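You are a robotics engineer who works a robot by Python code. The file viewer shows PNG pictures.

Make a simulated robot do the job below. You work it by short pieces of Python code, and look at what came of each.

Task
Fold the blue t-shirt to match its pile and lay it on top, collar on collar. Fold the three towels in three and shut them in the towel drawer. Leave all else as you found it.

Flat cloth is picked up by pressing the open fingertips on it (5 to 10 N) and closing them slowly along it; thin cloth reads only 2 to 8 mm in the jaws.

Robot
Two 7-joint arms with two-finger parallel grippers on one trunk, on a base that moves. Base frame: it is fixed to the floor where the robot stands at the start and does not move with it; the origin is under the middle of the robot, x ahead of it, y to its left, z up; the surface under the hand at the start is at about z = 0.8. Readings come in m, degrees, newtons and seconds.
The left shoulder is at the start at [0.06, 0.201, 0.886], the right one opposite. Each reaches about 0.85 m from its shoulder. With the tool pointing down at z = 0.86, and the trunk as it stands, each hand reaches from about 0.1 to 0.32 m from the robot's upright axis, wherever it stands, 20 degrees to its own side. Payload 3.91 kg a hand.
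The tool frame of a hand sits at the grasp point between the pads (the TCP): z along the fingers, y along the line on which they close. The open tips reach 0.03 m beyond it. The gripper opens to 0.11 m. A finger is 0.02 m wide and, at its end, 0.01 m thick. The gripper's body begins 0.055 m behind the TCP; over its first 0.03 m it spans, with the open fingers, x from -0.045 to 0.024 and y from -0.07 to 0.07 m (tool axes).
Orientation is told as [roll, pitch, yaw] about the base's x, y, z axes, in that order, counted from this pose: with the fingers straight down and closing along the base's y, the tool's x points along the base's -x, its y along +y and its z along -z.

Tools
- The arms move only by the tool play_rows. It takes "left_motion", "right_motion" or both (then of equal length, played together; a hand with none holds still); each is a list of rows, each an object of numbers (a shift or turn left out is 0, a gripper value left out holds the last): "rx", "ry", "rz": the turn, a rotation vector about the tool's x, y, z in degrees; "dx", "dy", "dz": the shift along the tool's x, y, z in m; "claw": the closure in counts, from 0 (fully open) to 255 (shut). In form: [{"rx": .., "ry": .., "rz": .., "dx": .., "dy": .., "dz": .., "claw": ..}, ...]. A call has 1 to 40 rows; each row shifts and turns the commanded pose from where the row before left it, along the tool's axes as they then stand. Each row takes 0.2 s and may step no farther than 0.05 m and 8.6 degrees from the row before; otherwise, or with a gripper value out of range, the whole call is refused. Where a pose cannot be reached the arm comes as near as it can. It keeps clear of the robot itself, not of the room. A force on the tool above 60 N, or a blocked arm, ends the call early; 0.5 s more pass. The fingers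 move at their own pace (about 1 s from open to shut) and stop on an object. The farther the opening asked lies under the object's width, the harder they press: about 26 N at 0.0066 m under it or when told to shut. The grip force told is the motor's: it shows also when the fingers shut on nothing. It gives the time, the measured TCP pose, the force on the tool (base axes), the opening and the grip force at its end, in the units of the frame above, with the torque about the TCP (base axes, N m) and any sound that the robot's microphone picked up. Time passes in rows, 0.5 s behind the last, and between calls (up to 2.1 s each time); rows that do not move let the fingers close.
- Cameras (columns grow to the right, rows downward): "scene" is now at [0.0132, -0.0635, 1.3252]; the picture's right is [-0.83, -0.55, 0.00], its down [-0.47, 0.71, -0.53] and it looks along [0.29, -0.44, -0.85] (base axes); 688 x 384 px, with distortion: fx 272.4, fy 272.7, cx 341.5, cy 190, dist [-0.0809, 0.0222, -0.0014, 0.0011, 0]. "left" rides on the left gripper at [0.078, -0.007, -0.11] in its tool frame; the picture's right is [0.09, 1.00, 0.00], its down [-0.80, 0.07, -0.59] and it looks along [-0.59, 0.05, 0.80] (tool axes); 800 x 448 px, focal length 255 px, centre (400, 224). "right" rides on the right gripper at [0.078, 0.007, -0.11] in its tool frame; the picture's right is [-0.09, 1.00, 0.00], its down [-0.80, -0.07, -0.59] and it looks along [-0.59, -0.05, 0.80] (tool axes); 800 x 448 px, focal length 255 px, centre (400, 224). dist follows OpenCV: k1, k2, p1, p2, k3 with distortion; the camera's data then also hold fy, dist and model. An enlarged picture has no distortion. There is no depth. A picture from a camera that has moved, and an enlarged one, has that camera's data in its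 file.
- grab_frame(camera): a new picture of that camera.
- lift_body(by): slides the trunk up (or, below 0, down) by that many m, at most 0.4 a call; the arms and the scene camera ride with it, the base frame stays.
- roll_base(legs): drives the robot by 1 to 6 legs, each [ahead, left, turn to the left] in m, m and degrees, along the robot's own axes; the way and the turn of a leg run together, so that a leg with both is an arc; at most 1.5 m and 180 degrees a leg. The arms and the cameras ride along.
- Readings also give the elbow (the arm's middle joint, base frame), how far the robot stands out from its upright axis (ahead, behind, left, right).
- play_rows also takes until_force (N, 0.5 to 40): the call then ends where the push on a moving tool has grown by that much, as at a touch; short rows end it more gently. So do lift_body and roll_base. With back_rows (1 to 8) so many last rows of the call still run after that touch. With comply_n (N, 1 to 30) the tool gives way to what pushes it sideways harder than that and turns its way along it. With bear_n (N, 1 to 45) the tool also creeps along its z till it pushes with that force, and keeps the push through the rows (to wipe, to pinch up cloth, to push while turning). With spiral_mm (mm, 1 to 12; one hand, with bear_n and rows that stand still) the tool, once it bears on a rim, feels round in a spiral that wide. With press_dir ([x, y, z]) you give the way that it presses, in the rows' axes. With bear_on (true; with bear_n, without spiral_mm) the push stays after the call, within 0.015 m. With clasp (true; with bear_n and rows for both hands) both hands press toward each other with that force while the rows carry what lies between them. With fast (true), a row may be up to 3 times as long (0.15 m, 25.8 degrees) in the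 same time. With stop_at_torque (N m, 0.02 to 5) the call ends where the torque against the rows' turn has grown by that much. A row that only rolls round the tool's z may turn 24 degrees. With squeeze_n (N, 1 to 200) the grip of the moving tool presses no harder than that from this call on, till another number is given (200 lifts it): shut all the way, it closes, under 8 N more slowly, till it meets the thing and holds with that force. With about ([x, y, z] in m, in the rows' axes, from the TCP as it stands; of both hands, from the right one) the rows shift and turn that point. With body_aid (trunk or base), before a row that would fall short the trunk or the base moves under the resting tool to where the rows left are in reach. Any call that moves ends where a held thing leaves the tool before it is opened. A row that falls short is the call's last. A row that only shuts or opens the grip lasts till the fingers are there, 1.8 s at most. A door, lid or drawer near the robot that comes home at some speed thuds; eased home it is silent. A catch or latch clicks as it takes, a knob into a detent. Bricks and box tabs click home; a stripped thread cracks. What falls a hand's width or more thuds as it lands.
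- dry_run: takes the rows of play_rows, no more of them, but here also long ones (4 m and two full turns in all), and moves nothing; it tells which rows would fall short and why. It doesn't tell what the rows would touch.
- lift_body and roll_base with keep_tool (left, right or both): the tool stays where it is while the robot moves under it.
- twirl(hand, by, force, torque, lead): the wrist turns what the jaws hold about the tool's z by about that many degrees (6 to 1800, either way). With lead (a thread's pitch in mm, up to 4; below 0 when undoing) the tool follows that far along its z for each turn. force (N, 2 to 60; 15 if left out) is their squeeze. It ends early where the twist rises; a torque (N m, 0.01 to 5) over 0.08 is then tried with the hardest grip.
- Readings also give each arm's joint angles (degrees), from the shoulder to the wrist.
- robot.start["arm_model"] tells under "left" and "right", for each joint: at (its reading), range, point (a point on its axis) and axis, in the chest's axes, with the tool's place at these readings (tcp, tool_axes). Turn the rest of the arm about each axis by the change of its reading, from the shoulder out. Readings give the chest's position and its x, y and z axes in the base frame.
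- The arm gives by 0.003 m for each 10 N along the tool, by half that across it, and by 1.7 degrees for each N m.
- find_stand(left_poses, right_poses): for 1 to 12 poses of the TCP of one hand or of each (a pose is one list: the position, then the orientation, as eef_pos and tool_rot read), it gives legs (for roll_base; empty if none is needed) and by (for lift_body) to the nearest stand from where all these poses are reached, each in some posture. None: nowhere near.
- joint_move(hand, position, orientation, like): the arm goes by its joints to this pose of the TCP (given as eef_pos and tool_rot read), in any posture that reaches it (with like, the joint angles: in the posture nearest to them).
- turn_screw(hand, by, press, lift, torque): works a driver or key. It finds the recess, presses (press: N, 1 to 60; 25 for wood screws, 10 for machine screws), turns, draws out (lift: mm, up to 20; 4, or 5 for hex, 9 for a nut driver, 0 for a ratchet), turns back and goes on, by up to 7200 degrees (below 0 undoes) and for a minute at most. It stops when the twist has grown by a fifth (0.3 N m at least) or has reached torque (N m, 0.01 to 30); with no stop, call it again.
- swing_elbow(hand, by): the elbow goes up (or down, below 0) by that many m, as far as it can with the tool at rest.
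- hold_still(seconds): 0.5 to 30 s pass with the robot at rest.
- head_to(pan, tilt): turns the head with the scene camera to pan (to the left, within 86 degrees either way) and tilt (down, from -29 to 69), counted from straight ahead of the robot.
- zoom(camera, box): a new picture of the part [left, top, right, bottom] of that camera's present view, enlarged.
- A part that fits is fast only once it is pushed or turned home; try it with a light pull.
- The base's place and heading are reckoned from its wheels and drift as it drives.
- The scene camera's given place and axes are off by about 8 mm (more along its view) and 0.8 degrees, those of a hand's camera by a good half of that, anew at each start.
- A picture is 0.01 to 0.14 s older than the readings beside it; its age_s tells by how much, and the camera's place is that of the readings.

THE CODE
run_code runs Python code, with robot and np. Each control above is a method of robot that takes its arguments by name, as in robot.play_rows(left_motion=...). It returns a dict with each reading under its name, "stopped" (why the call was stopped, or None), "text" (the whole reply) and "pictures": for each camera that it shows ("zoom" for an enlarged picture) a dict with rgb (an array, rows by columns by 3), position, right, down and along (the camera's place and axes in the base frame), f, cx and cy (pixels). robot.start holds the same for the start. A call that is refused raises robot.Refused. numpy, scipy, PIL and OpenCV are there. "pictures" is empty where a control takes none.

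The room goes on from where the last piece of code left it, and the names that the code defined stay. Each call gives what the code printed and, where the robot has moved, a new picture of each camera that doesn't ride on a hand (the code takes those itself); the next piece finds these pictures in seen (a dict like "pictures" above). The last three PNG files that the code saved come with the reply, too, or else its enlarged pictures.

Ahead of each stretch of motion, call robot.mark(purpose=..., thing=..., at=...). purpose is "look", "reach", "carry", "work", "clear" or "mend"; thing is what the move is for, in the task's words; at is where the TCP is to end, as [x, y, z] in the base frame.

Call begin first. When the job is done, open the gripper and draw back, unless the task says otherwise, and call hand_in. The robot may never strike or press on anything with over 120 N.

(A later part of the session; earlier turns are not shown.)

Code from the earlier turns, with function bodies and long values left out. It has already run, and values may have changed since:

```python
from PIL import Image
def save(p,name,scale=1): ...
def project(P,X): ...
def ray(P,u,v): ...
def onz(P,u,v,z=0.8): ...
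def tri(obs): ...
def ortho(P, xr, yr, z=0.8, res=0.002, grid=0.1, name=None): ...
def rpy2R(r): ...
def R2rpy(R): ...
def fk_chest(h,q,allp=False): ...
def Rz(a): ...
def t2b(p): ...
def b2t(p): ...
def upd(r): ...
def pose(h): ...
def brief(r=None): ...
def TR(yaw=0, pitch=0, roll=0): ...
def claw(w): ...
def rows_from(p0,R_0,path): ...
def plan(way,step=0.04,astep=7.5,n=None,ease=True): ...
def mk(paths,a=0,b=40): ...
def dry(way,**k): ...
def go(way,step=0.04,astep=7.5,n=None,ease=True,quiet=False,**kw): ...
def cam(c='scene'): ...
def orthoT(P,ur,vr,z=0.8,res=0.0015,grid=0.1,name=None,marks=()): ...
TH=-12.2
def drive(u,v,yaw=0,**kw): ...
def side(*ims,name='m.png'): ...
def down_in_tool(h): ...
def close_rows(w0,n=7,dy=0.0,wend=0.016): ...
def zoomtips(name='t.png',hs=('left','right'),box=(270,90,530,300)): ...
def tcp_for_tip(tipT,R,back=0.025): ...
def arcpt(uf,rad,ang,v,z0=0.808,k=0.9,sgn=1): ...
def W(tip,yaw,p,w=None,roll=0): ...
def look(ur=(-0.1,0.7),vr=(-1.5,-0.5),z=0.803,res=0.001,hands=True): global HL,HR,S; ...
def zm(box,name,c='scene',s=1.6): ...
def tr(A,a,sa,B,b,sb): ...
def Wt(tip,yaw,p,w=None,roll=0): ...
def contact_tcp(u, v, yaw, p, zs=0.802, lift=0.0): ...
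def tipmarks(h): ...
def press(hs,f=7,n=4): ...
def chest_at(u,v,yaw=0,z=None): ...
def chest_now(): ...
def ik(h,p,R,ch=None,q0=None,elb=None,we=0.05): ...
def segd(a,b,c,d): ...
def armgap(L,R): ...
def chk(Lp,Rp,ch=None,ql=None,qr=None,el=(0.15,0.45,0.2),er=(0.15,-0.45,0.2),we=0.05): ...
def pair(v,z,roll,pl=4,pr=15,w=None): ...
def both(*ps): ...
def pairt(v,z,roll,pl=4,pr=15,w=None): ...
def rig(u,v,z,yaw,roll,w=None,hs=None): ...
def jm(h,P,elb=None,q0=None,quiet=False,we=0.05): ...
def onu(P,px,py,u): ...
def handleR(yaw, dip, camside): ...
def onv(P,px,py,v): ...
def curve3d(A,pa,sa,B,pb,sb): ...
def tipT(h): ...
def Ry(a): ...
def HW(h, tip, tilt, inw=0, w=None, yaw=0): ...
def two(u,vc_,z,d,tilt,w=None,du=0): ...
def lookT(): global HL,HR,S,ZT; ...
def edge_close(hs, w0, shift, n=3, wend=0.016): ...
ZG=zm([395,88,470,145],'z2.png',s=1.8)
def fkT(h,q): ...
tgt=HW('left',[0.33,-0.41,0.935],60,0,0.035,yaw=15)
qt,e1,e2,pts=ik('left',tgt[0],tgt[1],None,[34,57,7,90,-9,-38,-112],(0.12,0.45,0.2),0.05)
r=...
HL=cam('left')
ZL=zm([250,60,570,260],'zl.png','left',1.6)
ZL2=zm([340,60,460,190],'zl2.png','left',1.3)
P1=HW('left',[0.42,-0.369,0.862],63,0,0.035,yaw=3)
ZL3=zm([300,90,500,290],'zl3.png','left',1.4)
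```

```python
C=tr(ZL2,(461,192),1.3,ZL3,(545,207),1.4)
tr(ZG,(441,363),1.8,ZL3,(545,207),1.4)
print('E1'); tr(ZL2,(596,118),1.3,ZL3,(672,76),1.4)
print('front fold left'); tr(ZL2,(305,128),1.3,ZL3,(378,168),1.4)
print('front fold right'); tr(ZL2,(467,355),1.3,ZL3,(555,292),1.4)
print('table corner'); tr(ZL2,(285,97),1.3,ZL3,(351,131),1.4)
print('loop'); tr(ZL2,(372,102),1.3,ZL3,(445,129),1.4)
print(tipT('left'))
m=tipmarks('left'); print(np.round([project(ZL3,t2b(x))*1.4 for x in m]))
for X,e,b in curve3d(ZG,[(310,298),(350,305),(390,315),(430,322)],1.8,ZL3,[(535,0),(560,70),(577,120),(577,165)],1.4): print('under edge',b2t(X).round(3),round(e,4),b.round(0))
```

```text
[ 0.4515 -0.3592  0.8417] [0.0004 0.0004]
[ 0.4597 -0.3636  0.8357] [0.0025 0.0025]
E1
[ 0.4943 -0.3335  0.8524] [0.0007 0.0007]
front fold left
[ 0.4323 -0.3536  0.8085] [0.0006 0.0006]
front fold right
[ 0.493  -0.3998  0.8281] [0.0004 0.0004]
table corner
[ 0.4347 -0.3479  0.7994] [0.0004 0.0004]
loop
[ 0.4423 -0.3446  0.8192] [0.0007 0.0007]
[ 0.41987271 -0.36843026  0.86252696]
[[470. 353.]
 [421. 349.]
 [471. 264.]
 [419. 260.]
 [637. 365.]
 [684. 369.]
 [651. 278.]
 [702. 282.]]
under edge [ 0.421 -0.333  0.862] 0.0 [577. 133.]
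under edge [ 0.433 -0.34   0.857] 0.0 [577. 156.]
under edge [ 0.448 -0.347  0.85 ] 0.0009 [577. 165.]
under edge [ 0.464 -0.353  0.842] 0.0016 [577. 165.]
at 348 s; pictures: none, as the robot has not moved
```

```python
go({'left':[HW('left',[0.445,-0.367,0.849],64,0,0.035,yaw=1),HW('left',[0.477,-0.367,0.848],64,0,0.035,yaw=0)]},step=0.015)
ZL3=zm([300,90,500,290],'zl3.png','left',1.4)
ZS=zm([390,85,470,145],'zs.png','scene',1.6)
```

```text
t 349.1 stopped None base [-0.0713, -0.7288, -12.1] chest z 1.1393
  left T [ 0.4502 -0.3674  0.8607] rot [63.9, -0.1, -102.2] F [0.1, 0.6, -0.6] w 0.0348 g 0.1 q [49.9, 86.7, 57.5, 43.5, -38.4, 5.8, -137.6] elb [-0.02 -0.39  1.07]
  right T [ 0.094  -1.1272  1.0484] rot [-0.4, -19.9, 47.9] F [0.1, -0.1, 0.5] w 0.0352 g 0.1 q [42.9, 11.7, 26.9, 116.1, -7.3, 43.0, -73.8] elb [-0.19 -1.2   1.43]
  >> left joints allow a turn about the tool's z of: [50.0, -360.0]
at 349 s; pictures: scene, zl3.png, zs.png
```

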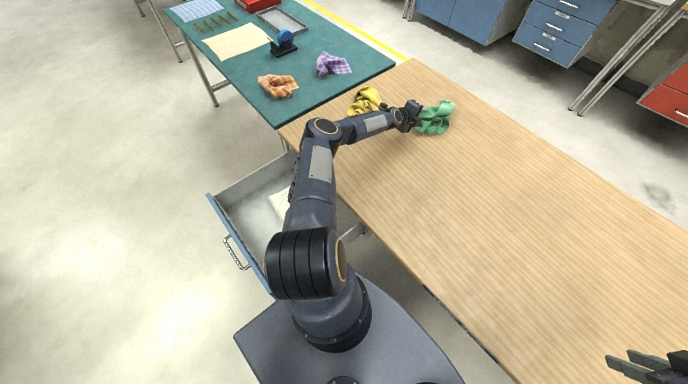

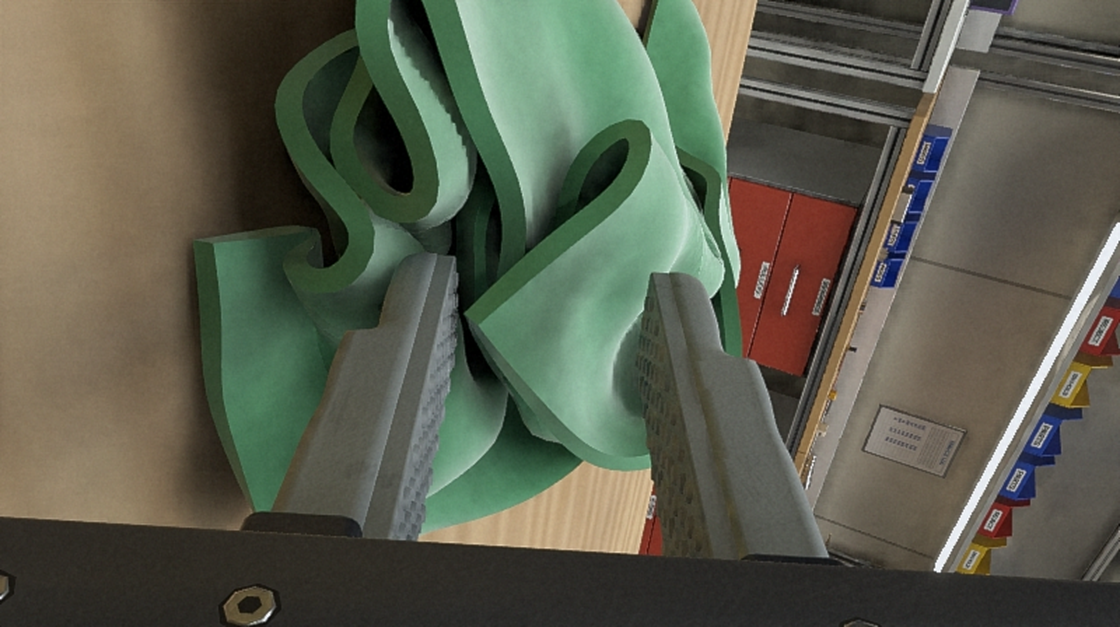

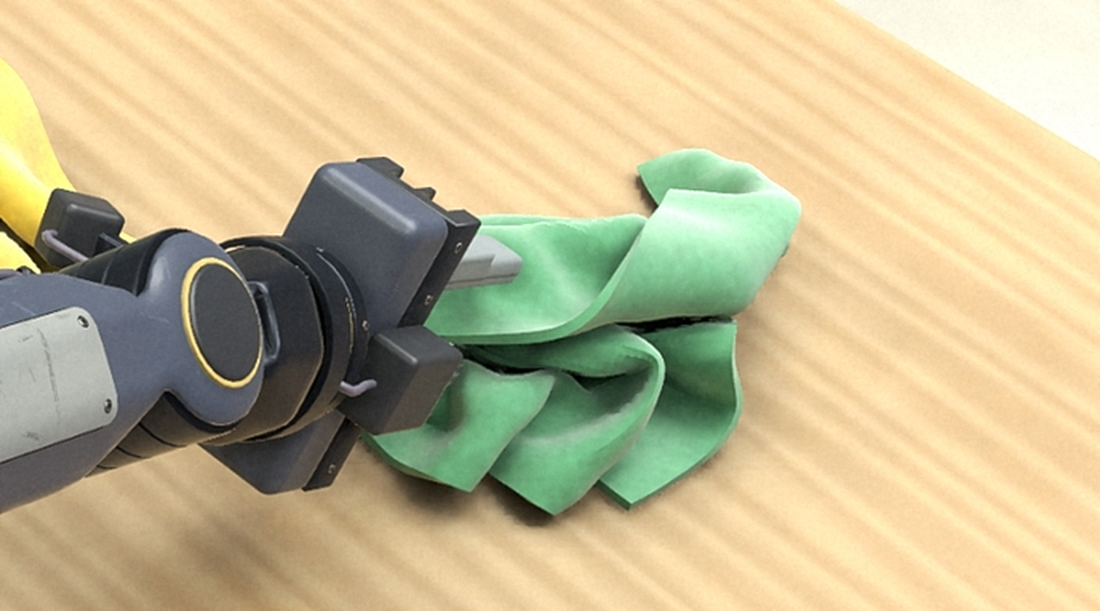

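```python
print(project(ZL3,t2b(C))*1.4)
r=edge_close(['left'],0.035,[0.009,0.001,0.004],n=2,wend=0.024)
ZL3=zm([300,90,500,290],'zl3.png','left',1.4)
```

```text
[466.18199781 325.8947233 ]
t 351.3 stopped None base [-0.0713, -0.7288, -12.1] chest z 1.1392
  left T [ 0.4596 -0.3662  0.865 ] rot [63.8, 0.0, -102.3] F [-0.1, 0.2, -0.7] w 0.0044 g 25.9 q [48.2, 87.5, 58.9, 40.0, -38.7, 7.9, -138.4] elb [-0.02 -0.4   1.07]
  right T [ 0.0941 -1.1273  1.0484] rot [-0.4, -19.9, 47.9] F [0.3, 0.0, 0.2] w 0.0352 g 0.0 q [42.9, 11.7, 26.9, 116.1, -7.3, 43.0, -73.8] elb [-0.19 -1.2   1.43]
  >> left joints allow a turn about the tool's z of: [50.0, -360.0]
at 351 s; pictures: scene, zl3.png
```

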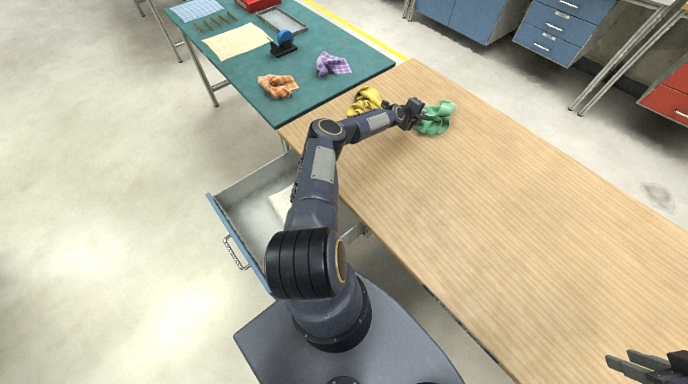

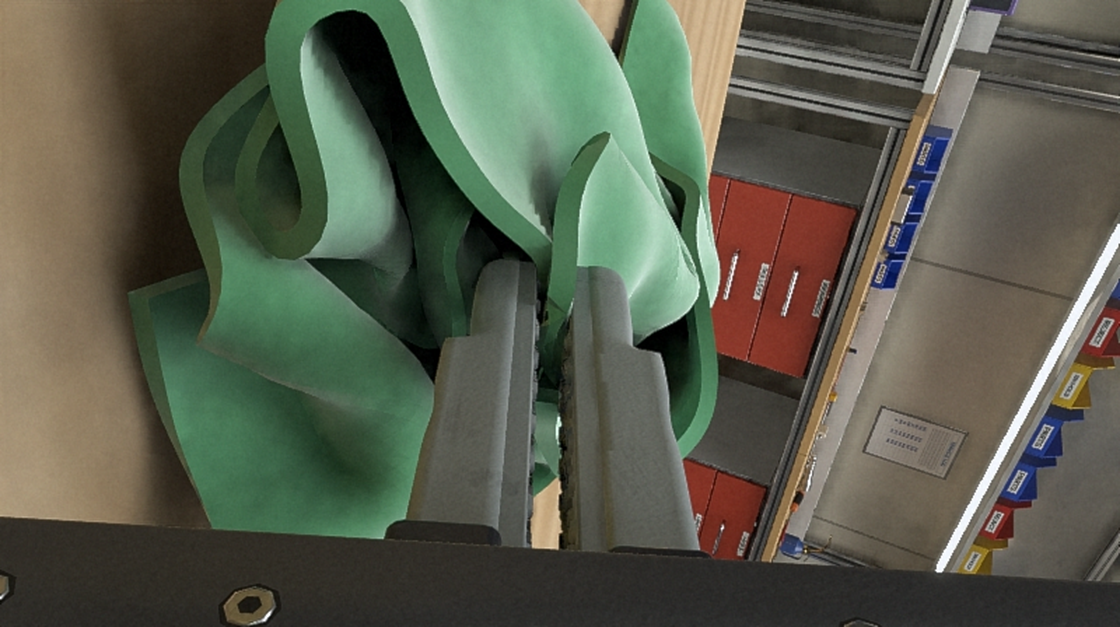

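```python
Z=zm([360,145,440,235],'zl3.png','left',1.6)
ZS=zm([400,90,460,135],'zs.png','scene',1.6)
```

```text
at 351 s; pictures: zl3.png, zs.png
```

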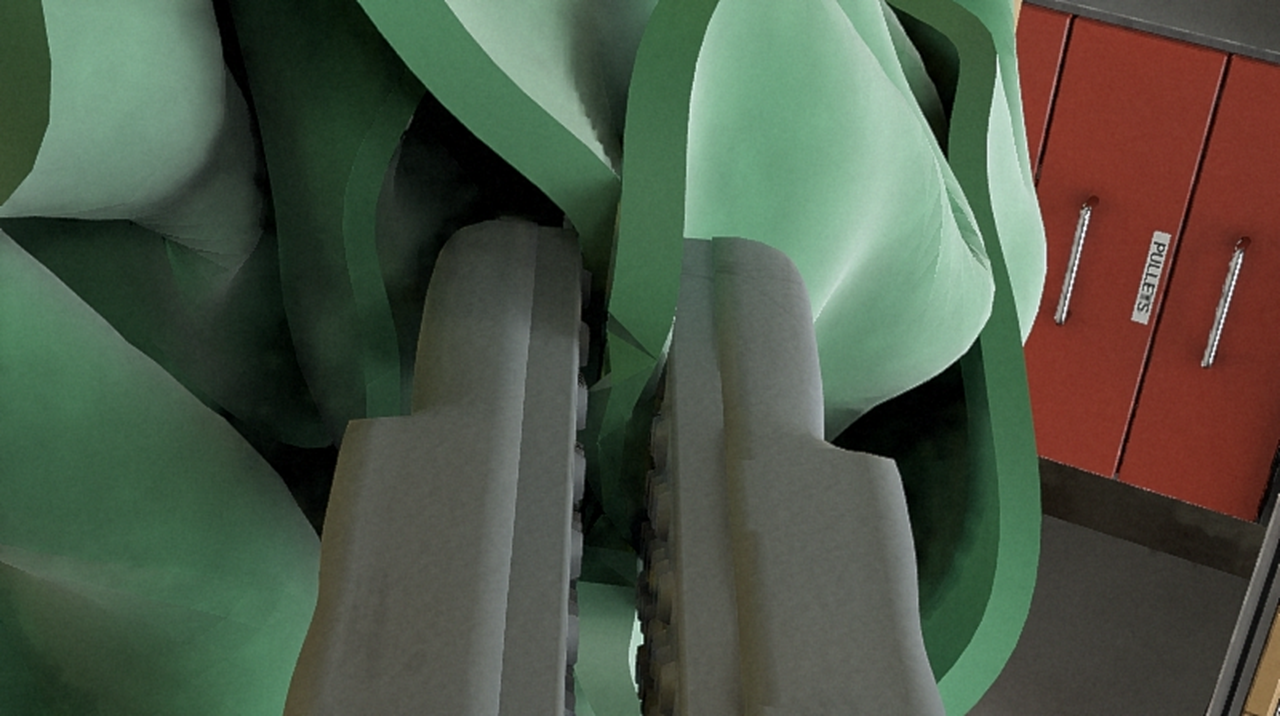

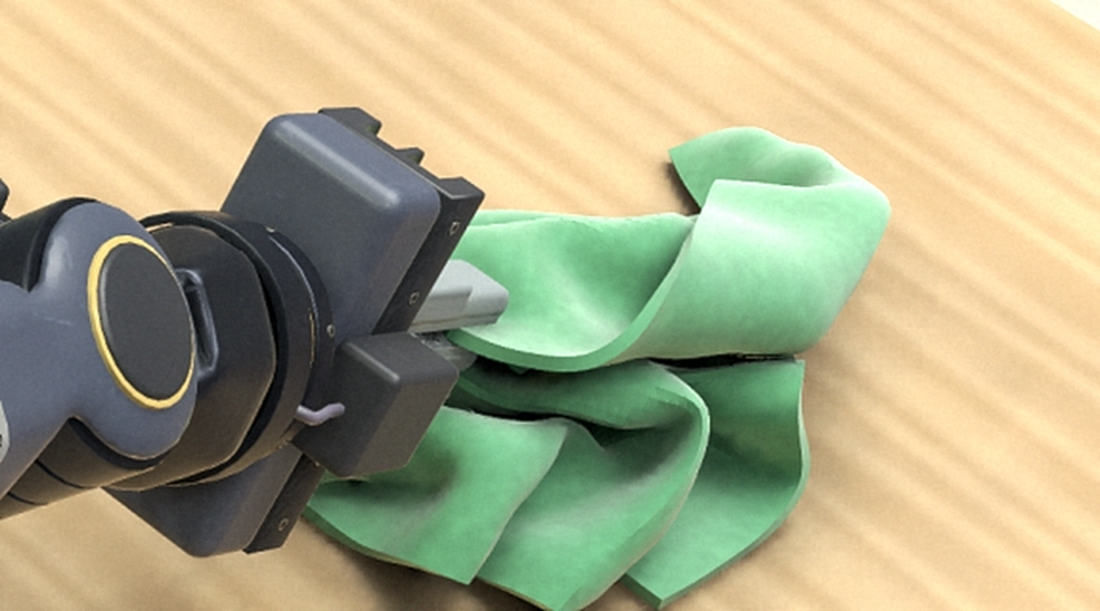

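```python
robot.mark(purpose='mend',thing='green towel',at=(pose('left')[0]+Rz(TH)@np.array([-0.009,-0.003,0.002])).tolist())
d=pose('left')[1].T@(Rz(TH)@np.array([-0.009,-0.003,0.002]))
rows=[{'claw':claw(0.018)},{'dx':float(d[0]/2),'dy':float(d[1]/2),'dz':float(d[2]/2)},{'dx':float(d[0]/2),'dy':float(d[1]/2),'dz':float(d[2]/2)},{},{'claw':255},{'claw':255}]
r=upd(robot.play_rows(left_motion=rows)); brief(r)
Z=zm([340,130,460,250],'zl3.png','left',1.6)
ZS=zm([400,90,460,135],'zs.png','scene',1.6)
```

```text
t 353.4 stopped None base [-0.0713, -0.7288, -12.1] chest z 1.1392
  left T [ 0.45   -0.369   0.8668] rot [63.7, 0.0, -102.3] F [-0.2, 0.2, -0.6] w 0.0027 g 25.7 q [49.6, 85.1, 55.4, 44.8, -38.1, 5.2, -135.5] elb [-0.02 -0.39  1.08]
  right T [ 0.0941 -1.1273  1.0484] rot [-0.4, -19.9, 47.9] F [0.2, -0.1, 0.3] w 0.0352 g 0.1 q [42.9, 11.7, 26.9, 116.1, -7.3, 43.0, -73.8] elb [-0.19 -1.2   1.43]
  >> left joints allow a turn about the tool's z of: [60.0, -360.0]
at 353 s; pictures: scene, zl3.png, zs.png
```

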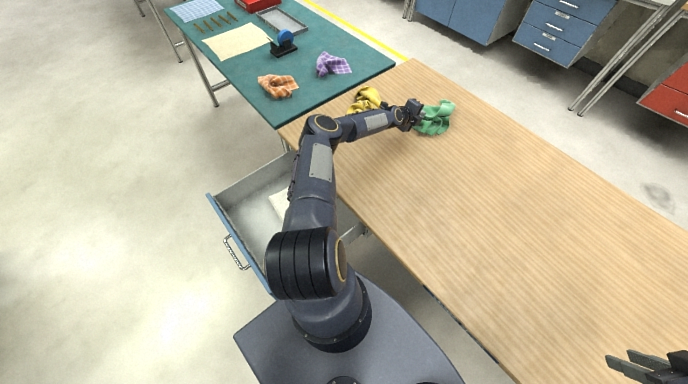

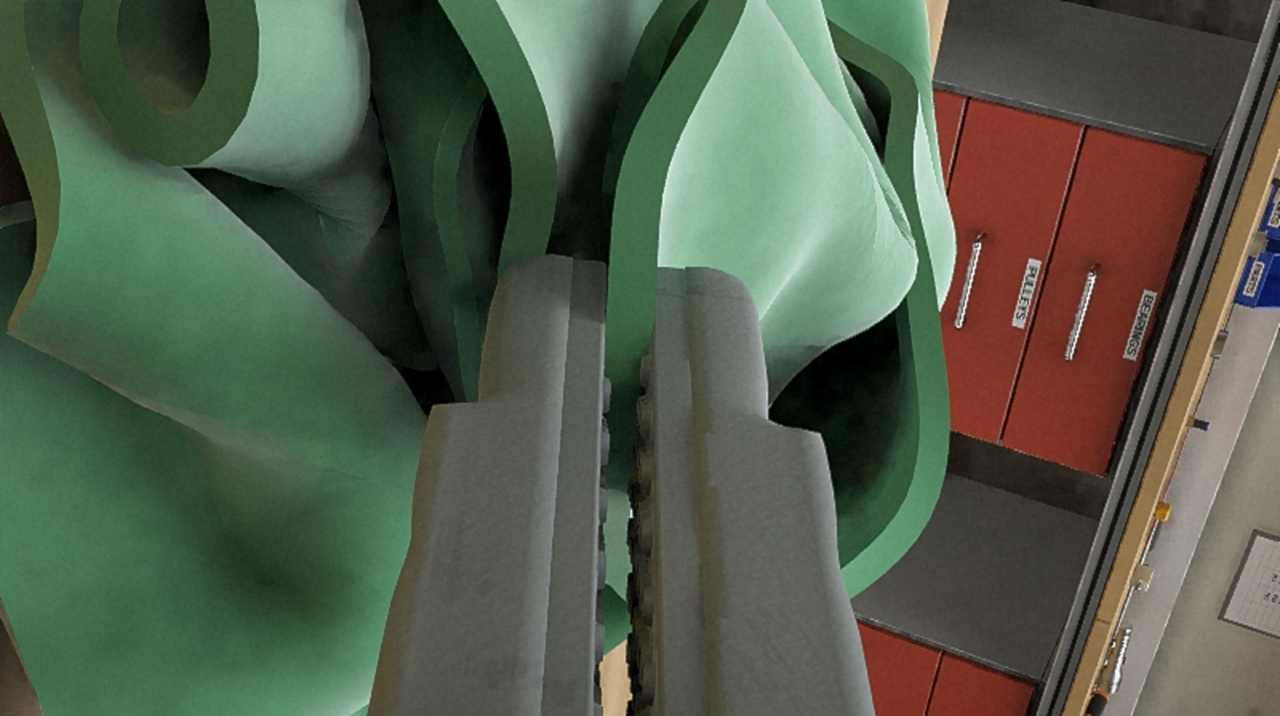

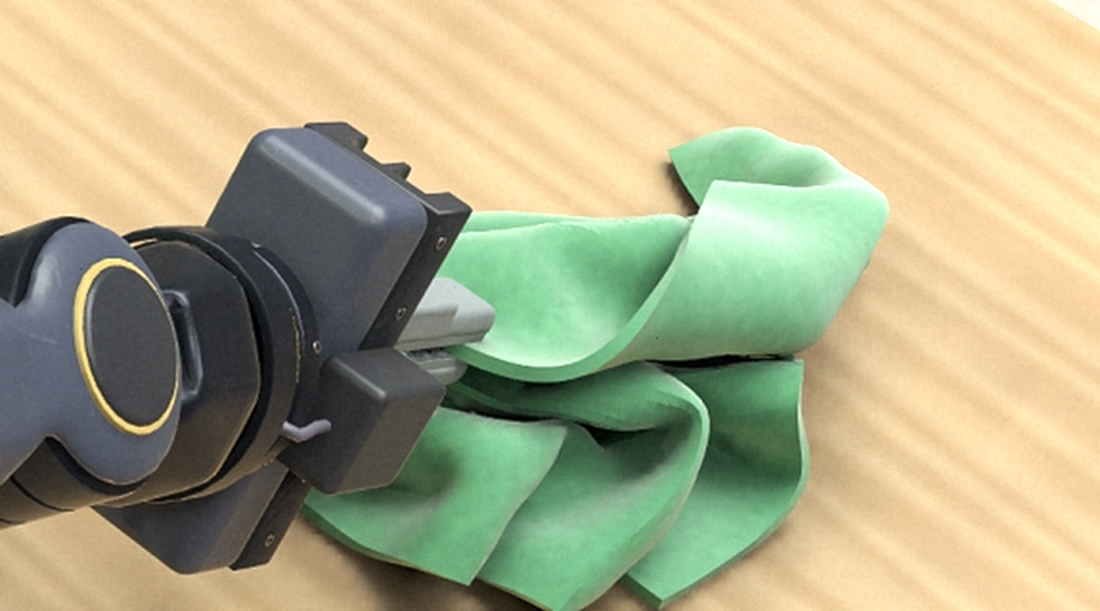

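```python
HANG=Wt([0.26,-0.74,1.42],-90,0,None,roll=65)
way={'left':[HW('left',[0.46,-0.385,0.97],60),HW('left',[0.42,-0.46,1.18],60),HW('left',[0.35,-0.60,1.36],63),HANG]}
dry(way)
robot.mark(purpose='work',thing='green towel',at=np.asarray(HANG[0]).tolist())
go(way,step=0.04)
r=upd(robot.head_to(pan=0,tilt=42))
S=cam(); save(S,'s.png',2)
HR=cam('right'); save(HR,'h.png',1.4)
```

```text
rows 22 every row is in reach
t 358.9 stopped None base [-0.0713, -0.7288, -12.1] chest z 1.1394
  left T [ 0.2289 -0.7393  1.4321] rot [65.3, 0.1, -102.5] F [-0.1, -0.3, -1.5] w 0.0027 g 26.5 q [-35.6, 8.0, 3.1, 84.4, -61.9, 50.2, -39.3] elb [-0.2  -0.55  1.46]
  right T [ 0.094  -1.1282  1.0482] rot [-0.4, -19.9, 47.8] F [0.1, -0.2, 0.4] w 0.0352 g 0.1 q [42.8, 11.9, 26.9, 116.0, -7.4, 43.0, -73.6] elb [-0.19 -1.2   1.43]
  >> left joints allow a turn about the tool's z of: [130.0, -210.0]
at 362 s; pictures: scene, s.png, h.png
```

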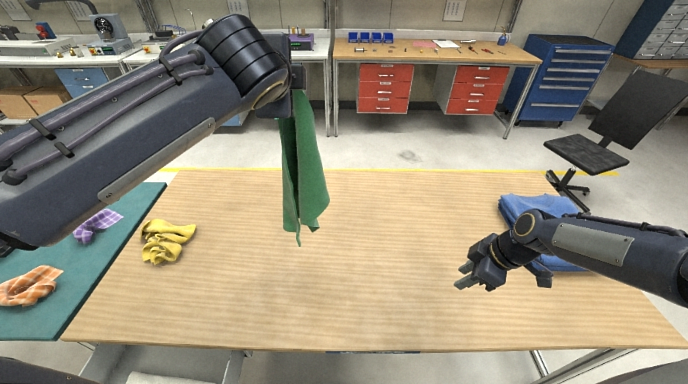

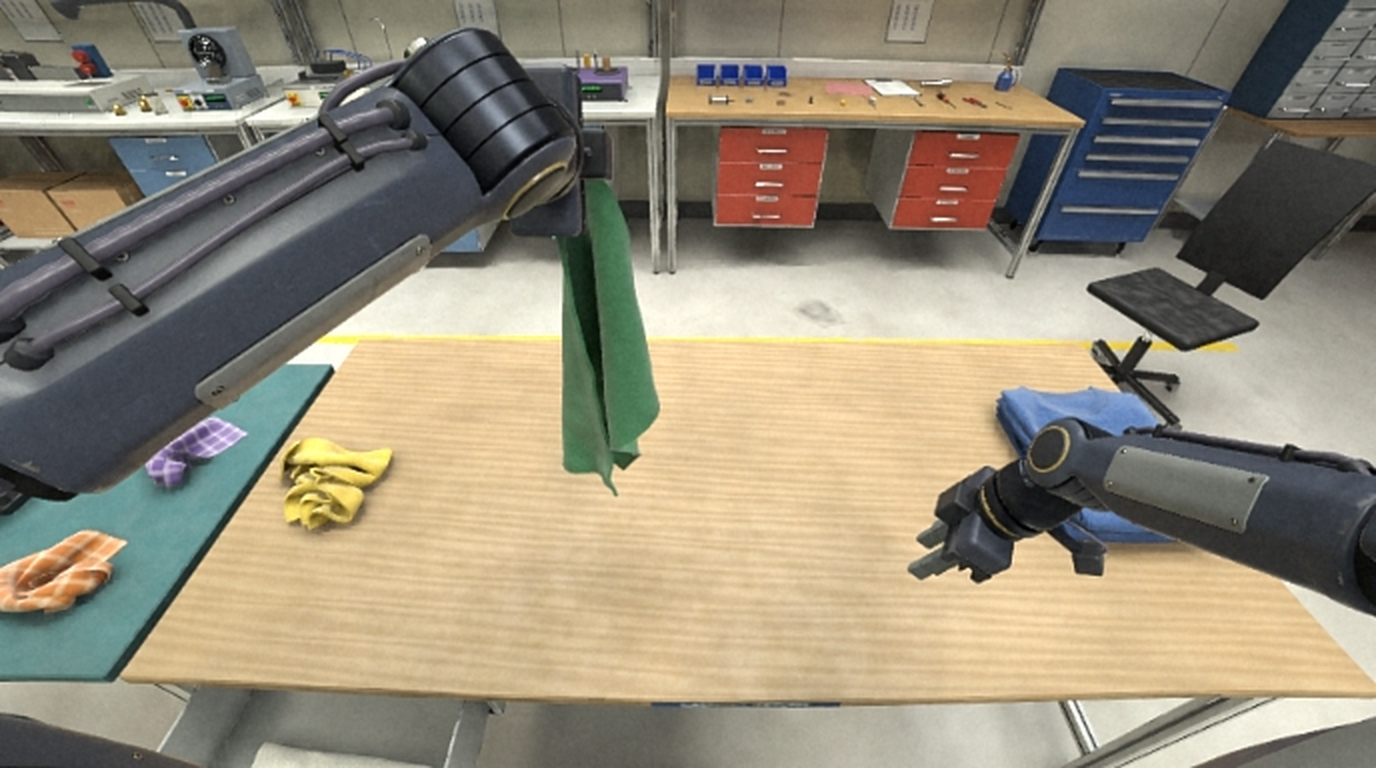

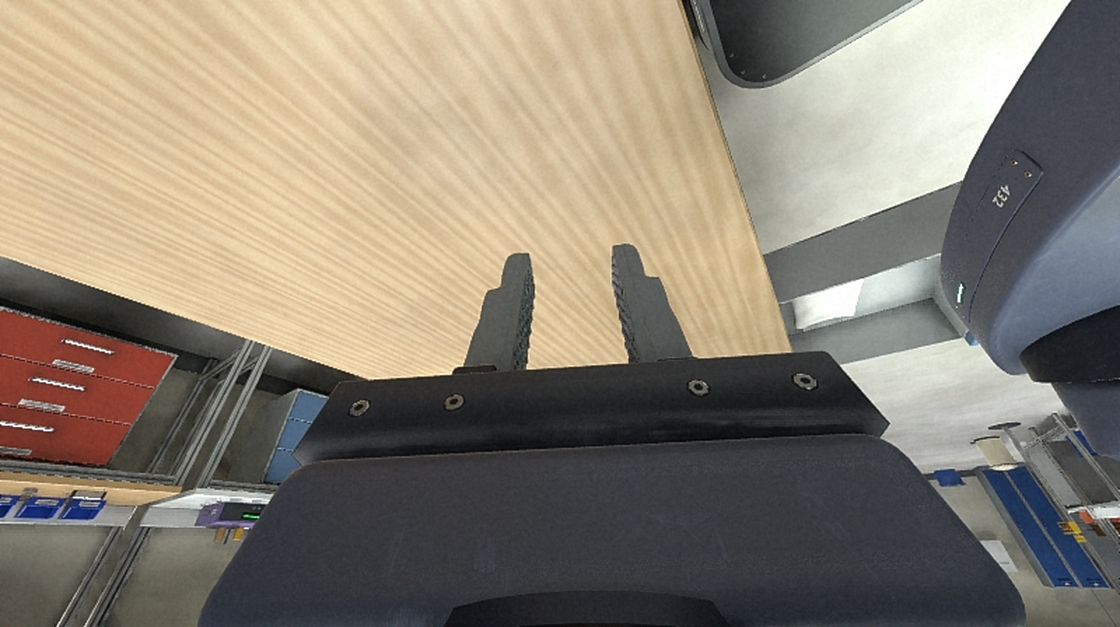

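```python
def bright(Z,name,s=1.6,g=0.65):
    im=(255*(np.asarray(Z['rgb'])/255.)**g).astype(np.uint8); I=Image.fromarray(im); I=I.resize((int(I.width*s),int(I.height*s)),Image.LANCZOS)
    if name: I.save(name)
    return I
Z1=robot.zoom(camera='scene',box=[255,170,355,255])['pictures']['zoom']; bright(Z1,'z1.png',1.8)
Z2=robot.zoom(camera='scene',box=[240,85,370,200])['pictures']['zoom']; bright(Z2,'z2.png',1.8)
HL=cam('left'); bright(HL,'h.png',1.5)
```

```text
at 365 s; pictures: z1.png, z2.png, h.png
```

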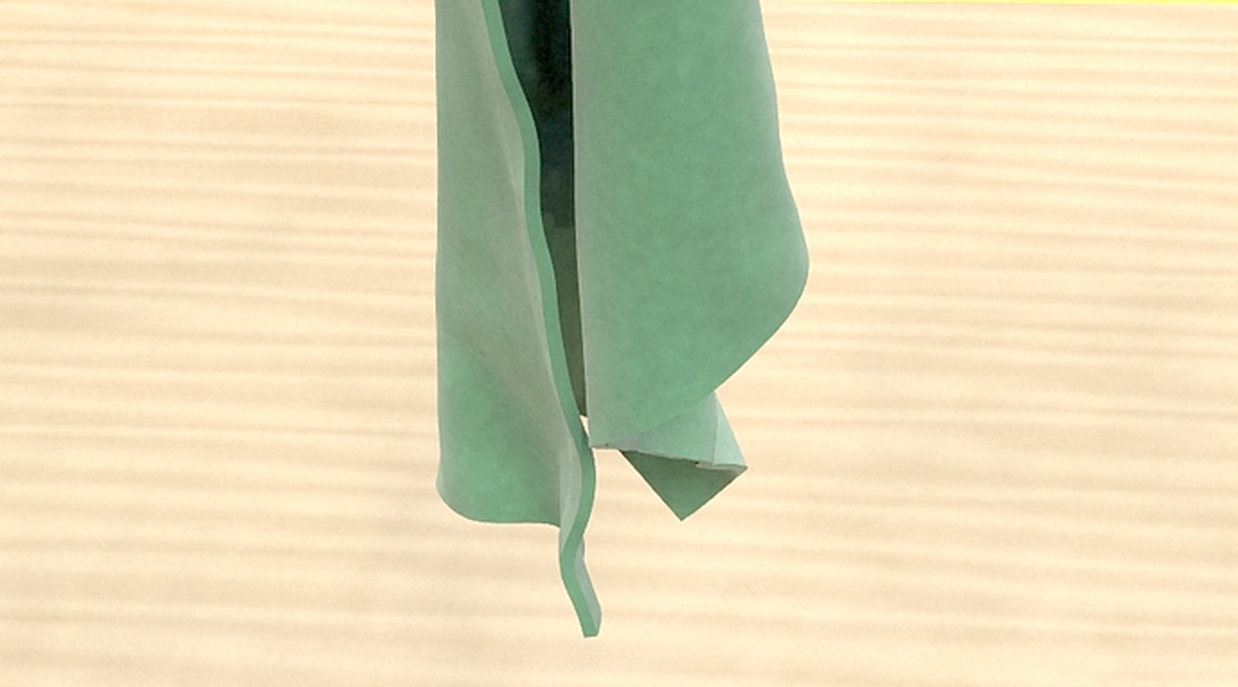

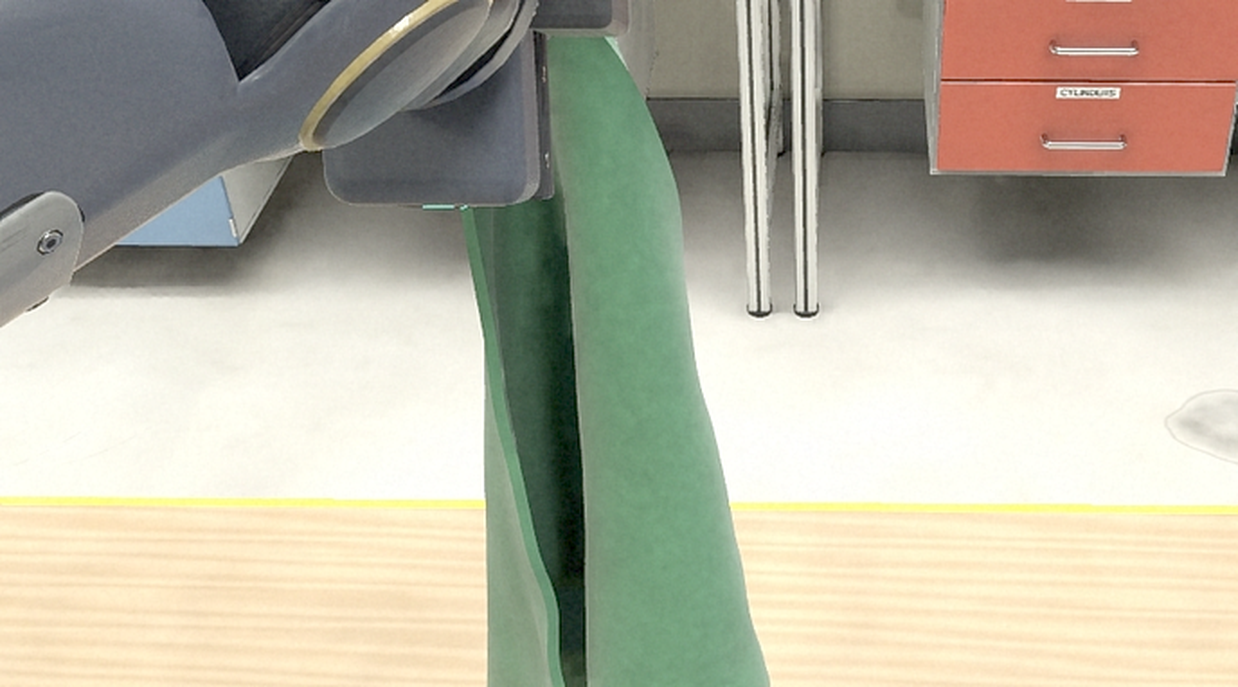

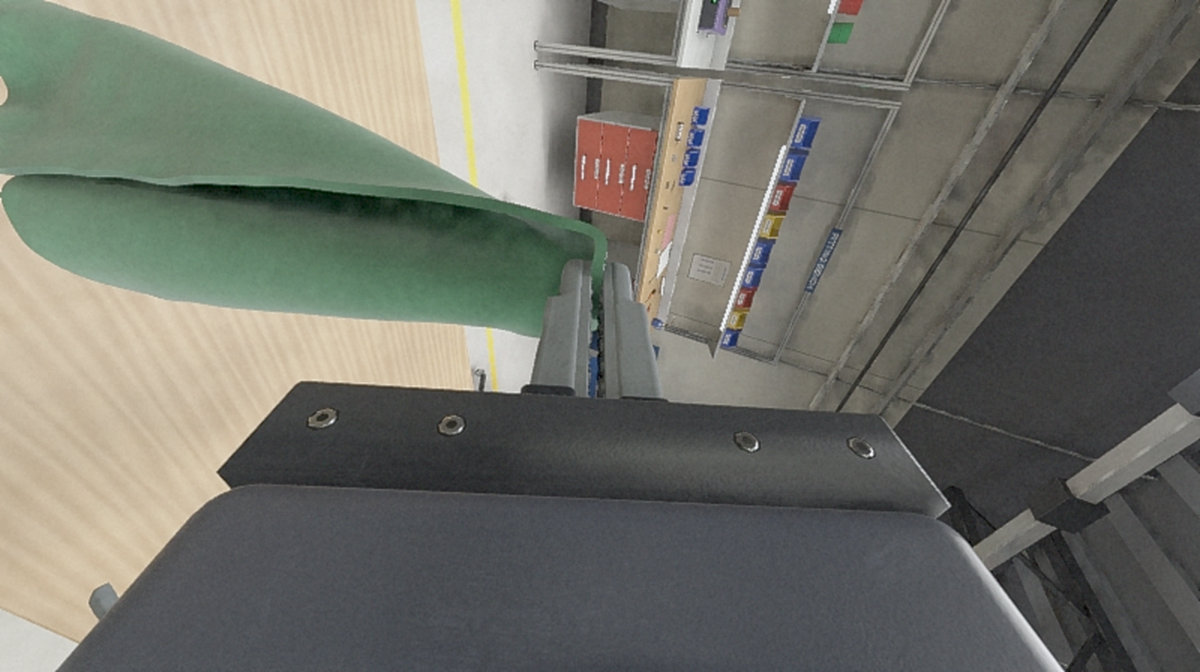

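```python
for px in [(590,635),(682,520),(808,270),(592,445)]:
    print(px,[onu(Z1,px[0]/1.8,px[1]/1.8,u).round(3) for u in (0.22,0.26,0.30)])
PRE=Wt([0.24,-0.92,1.19],85,70,0.035)
way={'right':[Wt([0.15,-1.04,1.11],72,42,0.035),PRE]}
dry(way)
robot.mark(purpose='reach',thing='green towel',at=np.asarray(PRE[0]).tolist())
go(way,step=0.04)
HR=cam('right'); bright(HR,'h.png',1.6)
Z1=robot.zoom(camera='scene',box=[255,150,385,255])['pictures']['zoom']; bright(Z1,'z1.png',1.8)
```

```text
(590, 635) [array([ 0.22 , -0.726,  0.964]), array([ 0.26 , -0.716,  0.908]), array([ 0.3  , -0.706,  0.852])]
(682, 520) [array([ 0.22 , -0.763,  1.028]), array([ 0.26 , -0.756,  0.978]), array([ 0.3  , -0.749,  0.928])]
(808, 270) [array([ 0.22 , -0.809,  1.146]), array([ 0.26 , -0.806,  1.106]), array([ 0.3  , -0.803,  1.066])]
(592, 445) [array([ 0.22 , -0.737,  1.066]), array([ 0.26 , -0.728,  1.019]), array([ 0.3  , -0.719,  0.973])]
rows 9 every row is in reach
t 367.8 stopped None base [-0.0713, -0.7288, -12.1] chest z 1.139
  left T [ 0.229  -0.7393  1.4321] rot [65.3, 0.1, -102.5] F [0.2, -0.3, -1.2] w 0.0027 g 26.1 q [-35.7, 7.9, 3.2, 84.4, -61.9, 50.4, -39.3] elb [-0.2  -0.55  1.46]
  right T [ 0.2375 -0.9469  1.2005] rot [0.4, -70.1, 72.6] F [-0.3, 0.9, 0.5] w 0.0352 g 0.1 q [34.9, 39.1, 46.7, 83.0, 25.2, 61.5, -94.7] elb [-0.06 -1.25  1.34]
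  >> right joints allow a turn about the tool's z of: [280.0, -130.0]
at 368 s; pictures: scene, h.png, z1.png
```

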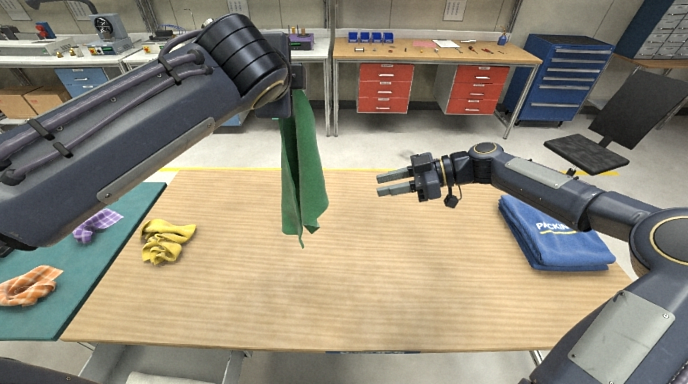

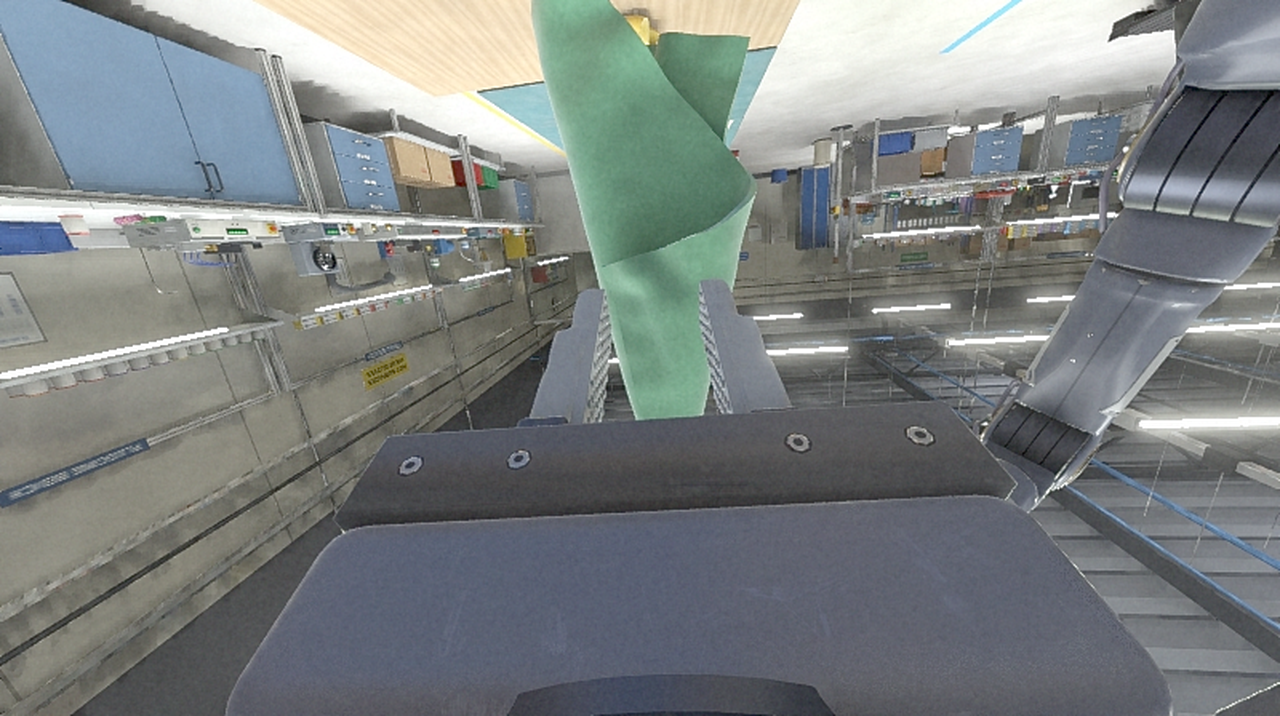

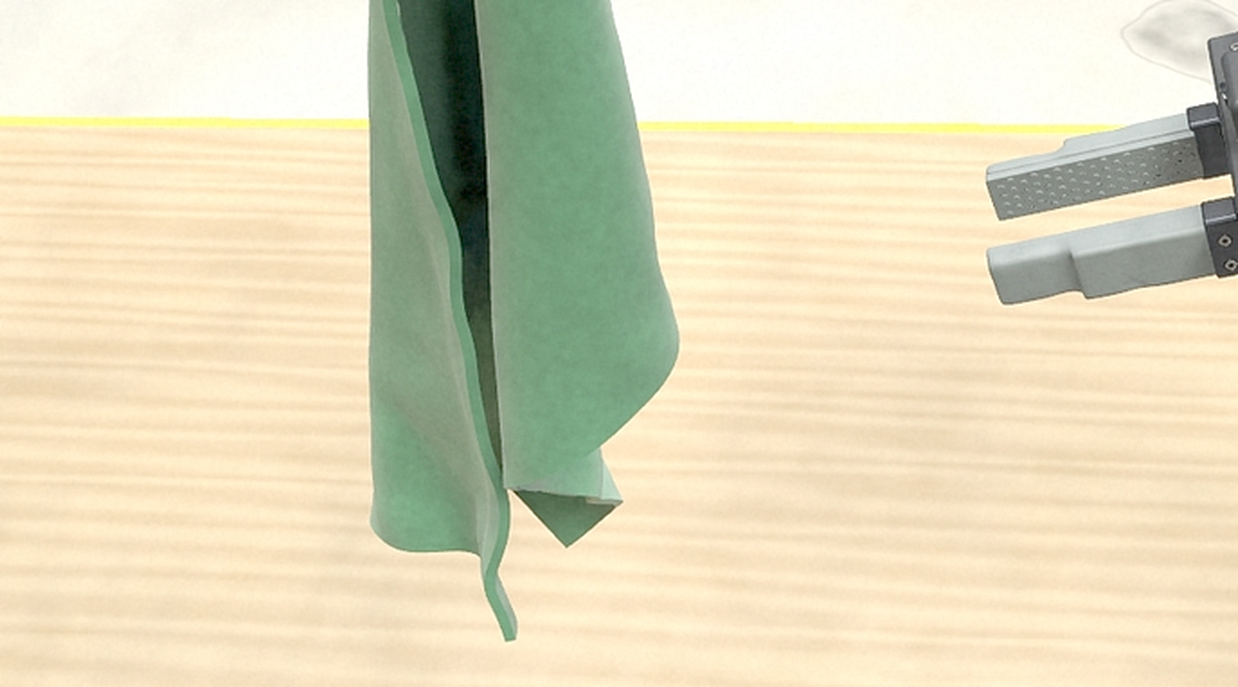

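```python
D=tr(Z1,(510,640),1.8,HR,(748,38),1.6)
for X,e,b in curve3d(Z1,[(600,450),(640,412),(665,380),(679,345)],1.8,HR,[(700,115),(727,145),(755,185),(745,208),(690,238),(605,267)],1.6): print('hem',b2t(X).round(3),round(e,4),b.round(0))
ZR=robot.zoom(camera='right',box=[290,0,530,260])['pictures']['zoom']; bright(ZR,'zr.png',1.8)
ZL=robot.zoom(camera='left',box=[250,80,450,260])['pictures']['zoom']; bright(ZL,'zl.png',1.6)
print([onv(HR,605/1.6,267/1.6,v).round(3) for v in (-0.80,-0.78,-0.76)])
```

```text
[ 0.1714 -0.7429  1.0416] [0.0039 0.0039]
hem [ 0.179 -0.784  1.137] 0.0 [751. 179.]
hem [ 0.183 -0.799  1.152] 0.0 [747. 203.]
hem [ 0.193 -0.807  1.158] 0.0 [733. 214.]
hem [ 0.205 -0.812  1.163] 0.0 [714. 225.]
[array([ 0.277, -0.8  ,  1.184]), array([ 0.281, -0.78 ,  1.185]), array([ 0.286, -0.76 ,  1.186])]
at 368 s; pictures: zr.png, zl.png
```

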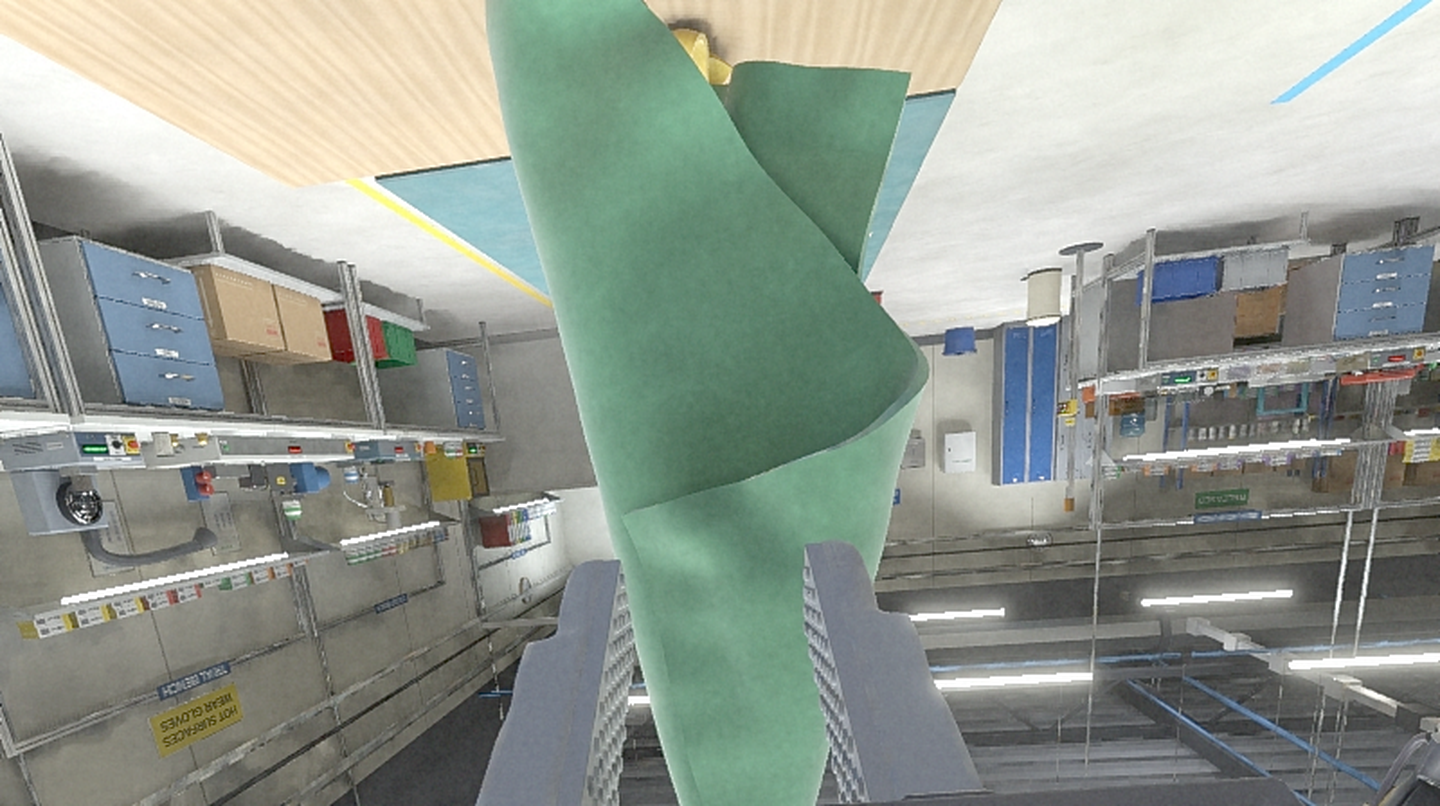

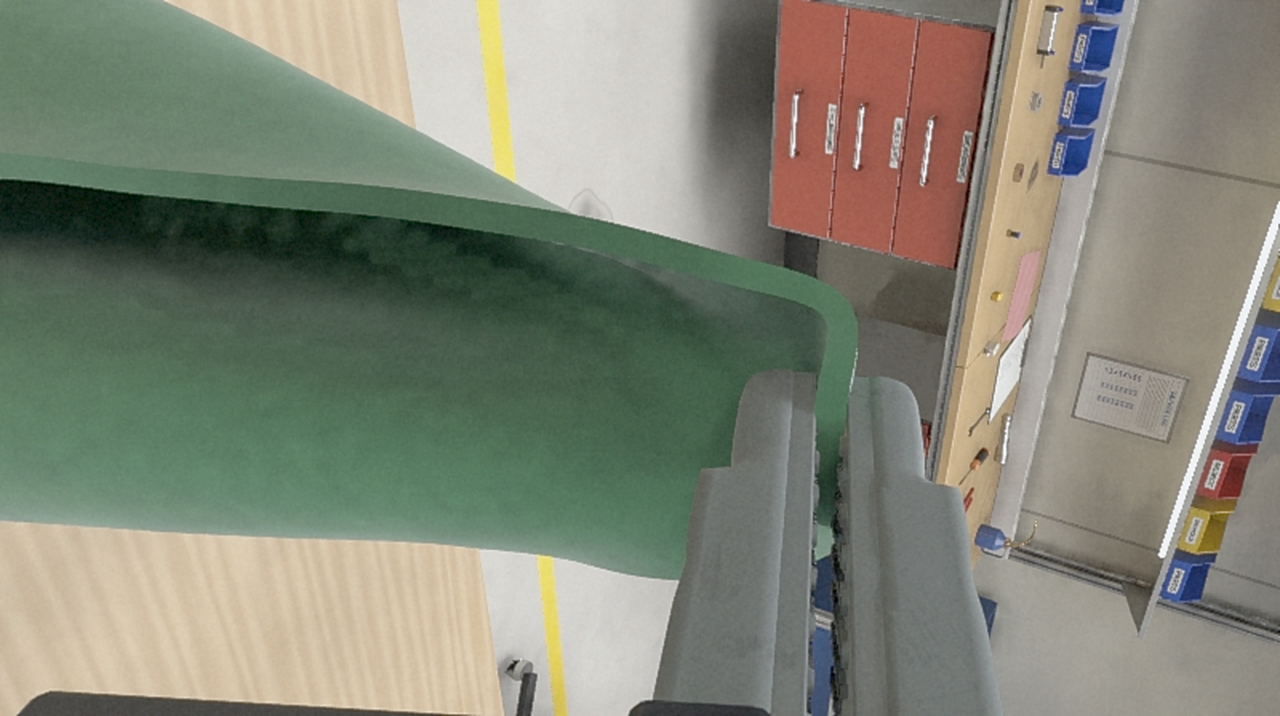

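```python
way={'left':[HW('left',[0.24,-0.735,1.40],62,0,None,yaw=-45),HW('left',[0.23,-0.73,1.39],60,0,None,yaw=-92)],
     'right':[Wt([0.225,-0.92,1.15],90,86,0.035),Wt([0.21,-0.89,1.12],95,102,0.035)]}
dry(way)
go(way,step=0.03,astep=6)
robot.hold_still(seconds=1.0)
Z1=robot.zoom(camera='scene',box=[265,160,385,260])['pictures']['zoom']; bright(Z1,'z1.png',1.8)
ZR=robot.zoom(camera='right',box=[290,0,530,260])['pictures']['zoom']; bright(ZR,'zr.png',1.8)
```

```text
rows 15 every row is in reach
t 373.0 stopped None base [-0.0713, -0.7288, -12.1] chest z 1.1397
  left T [ 0.2309 -0.7036  1.4051] rot [60.2, 0.0, 166.2] F [-0.5, -0.1, -1.3] w 0.0027 g 27.2 q [-0.6, 31.8, 4.2, 40.0, 39.2, 103.1, -166.3] elb [-0.06 -0.54  1.41]
  right T [ 0.2128 -0.9207  1.1145] rot [180.0, -78.1, -97.4] F [0.1, 2.1, 0.0] w 0.0352 g 0.0 q [43.4, 68.1, 53.7, 85.4, 33.4, 67.2, -118.9] elb [-0.01 -1.29  1.18]
  >> left joints allow a turn about the tool's z of: [10.0, -340.0] | right joints allow a turn about the tool's z of: [310.0, -110.0]
at 375 s; pictures: scene, z1.png, zr.png
```

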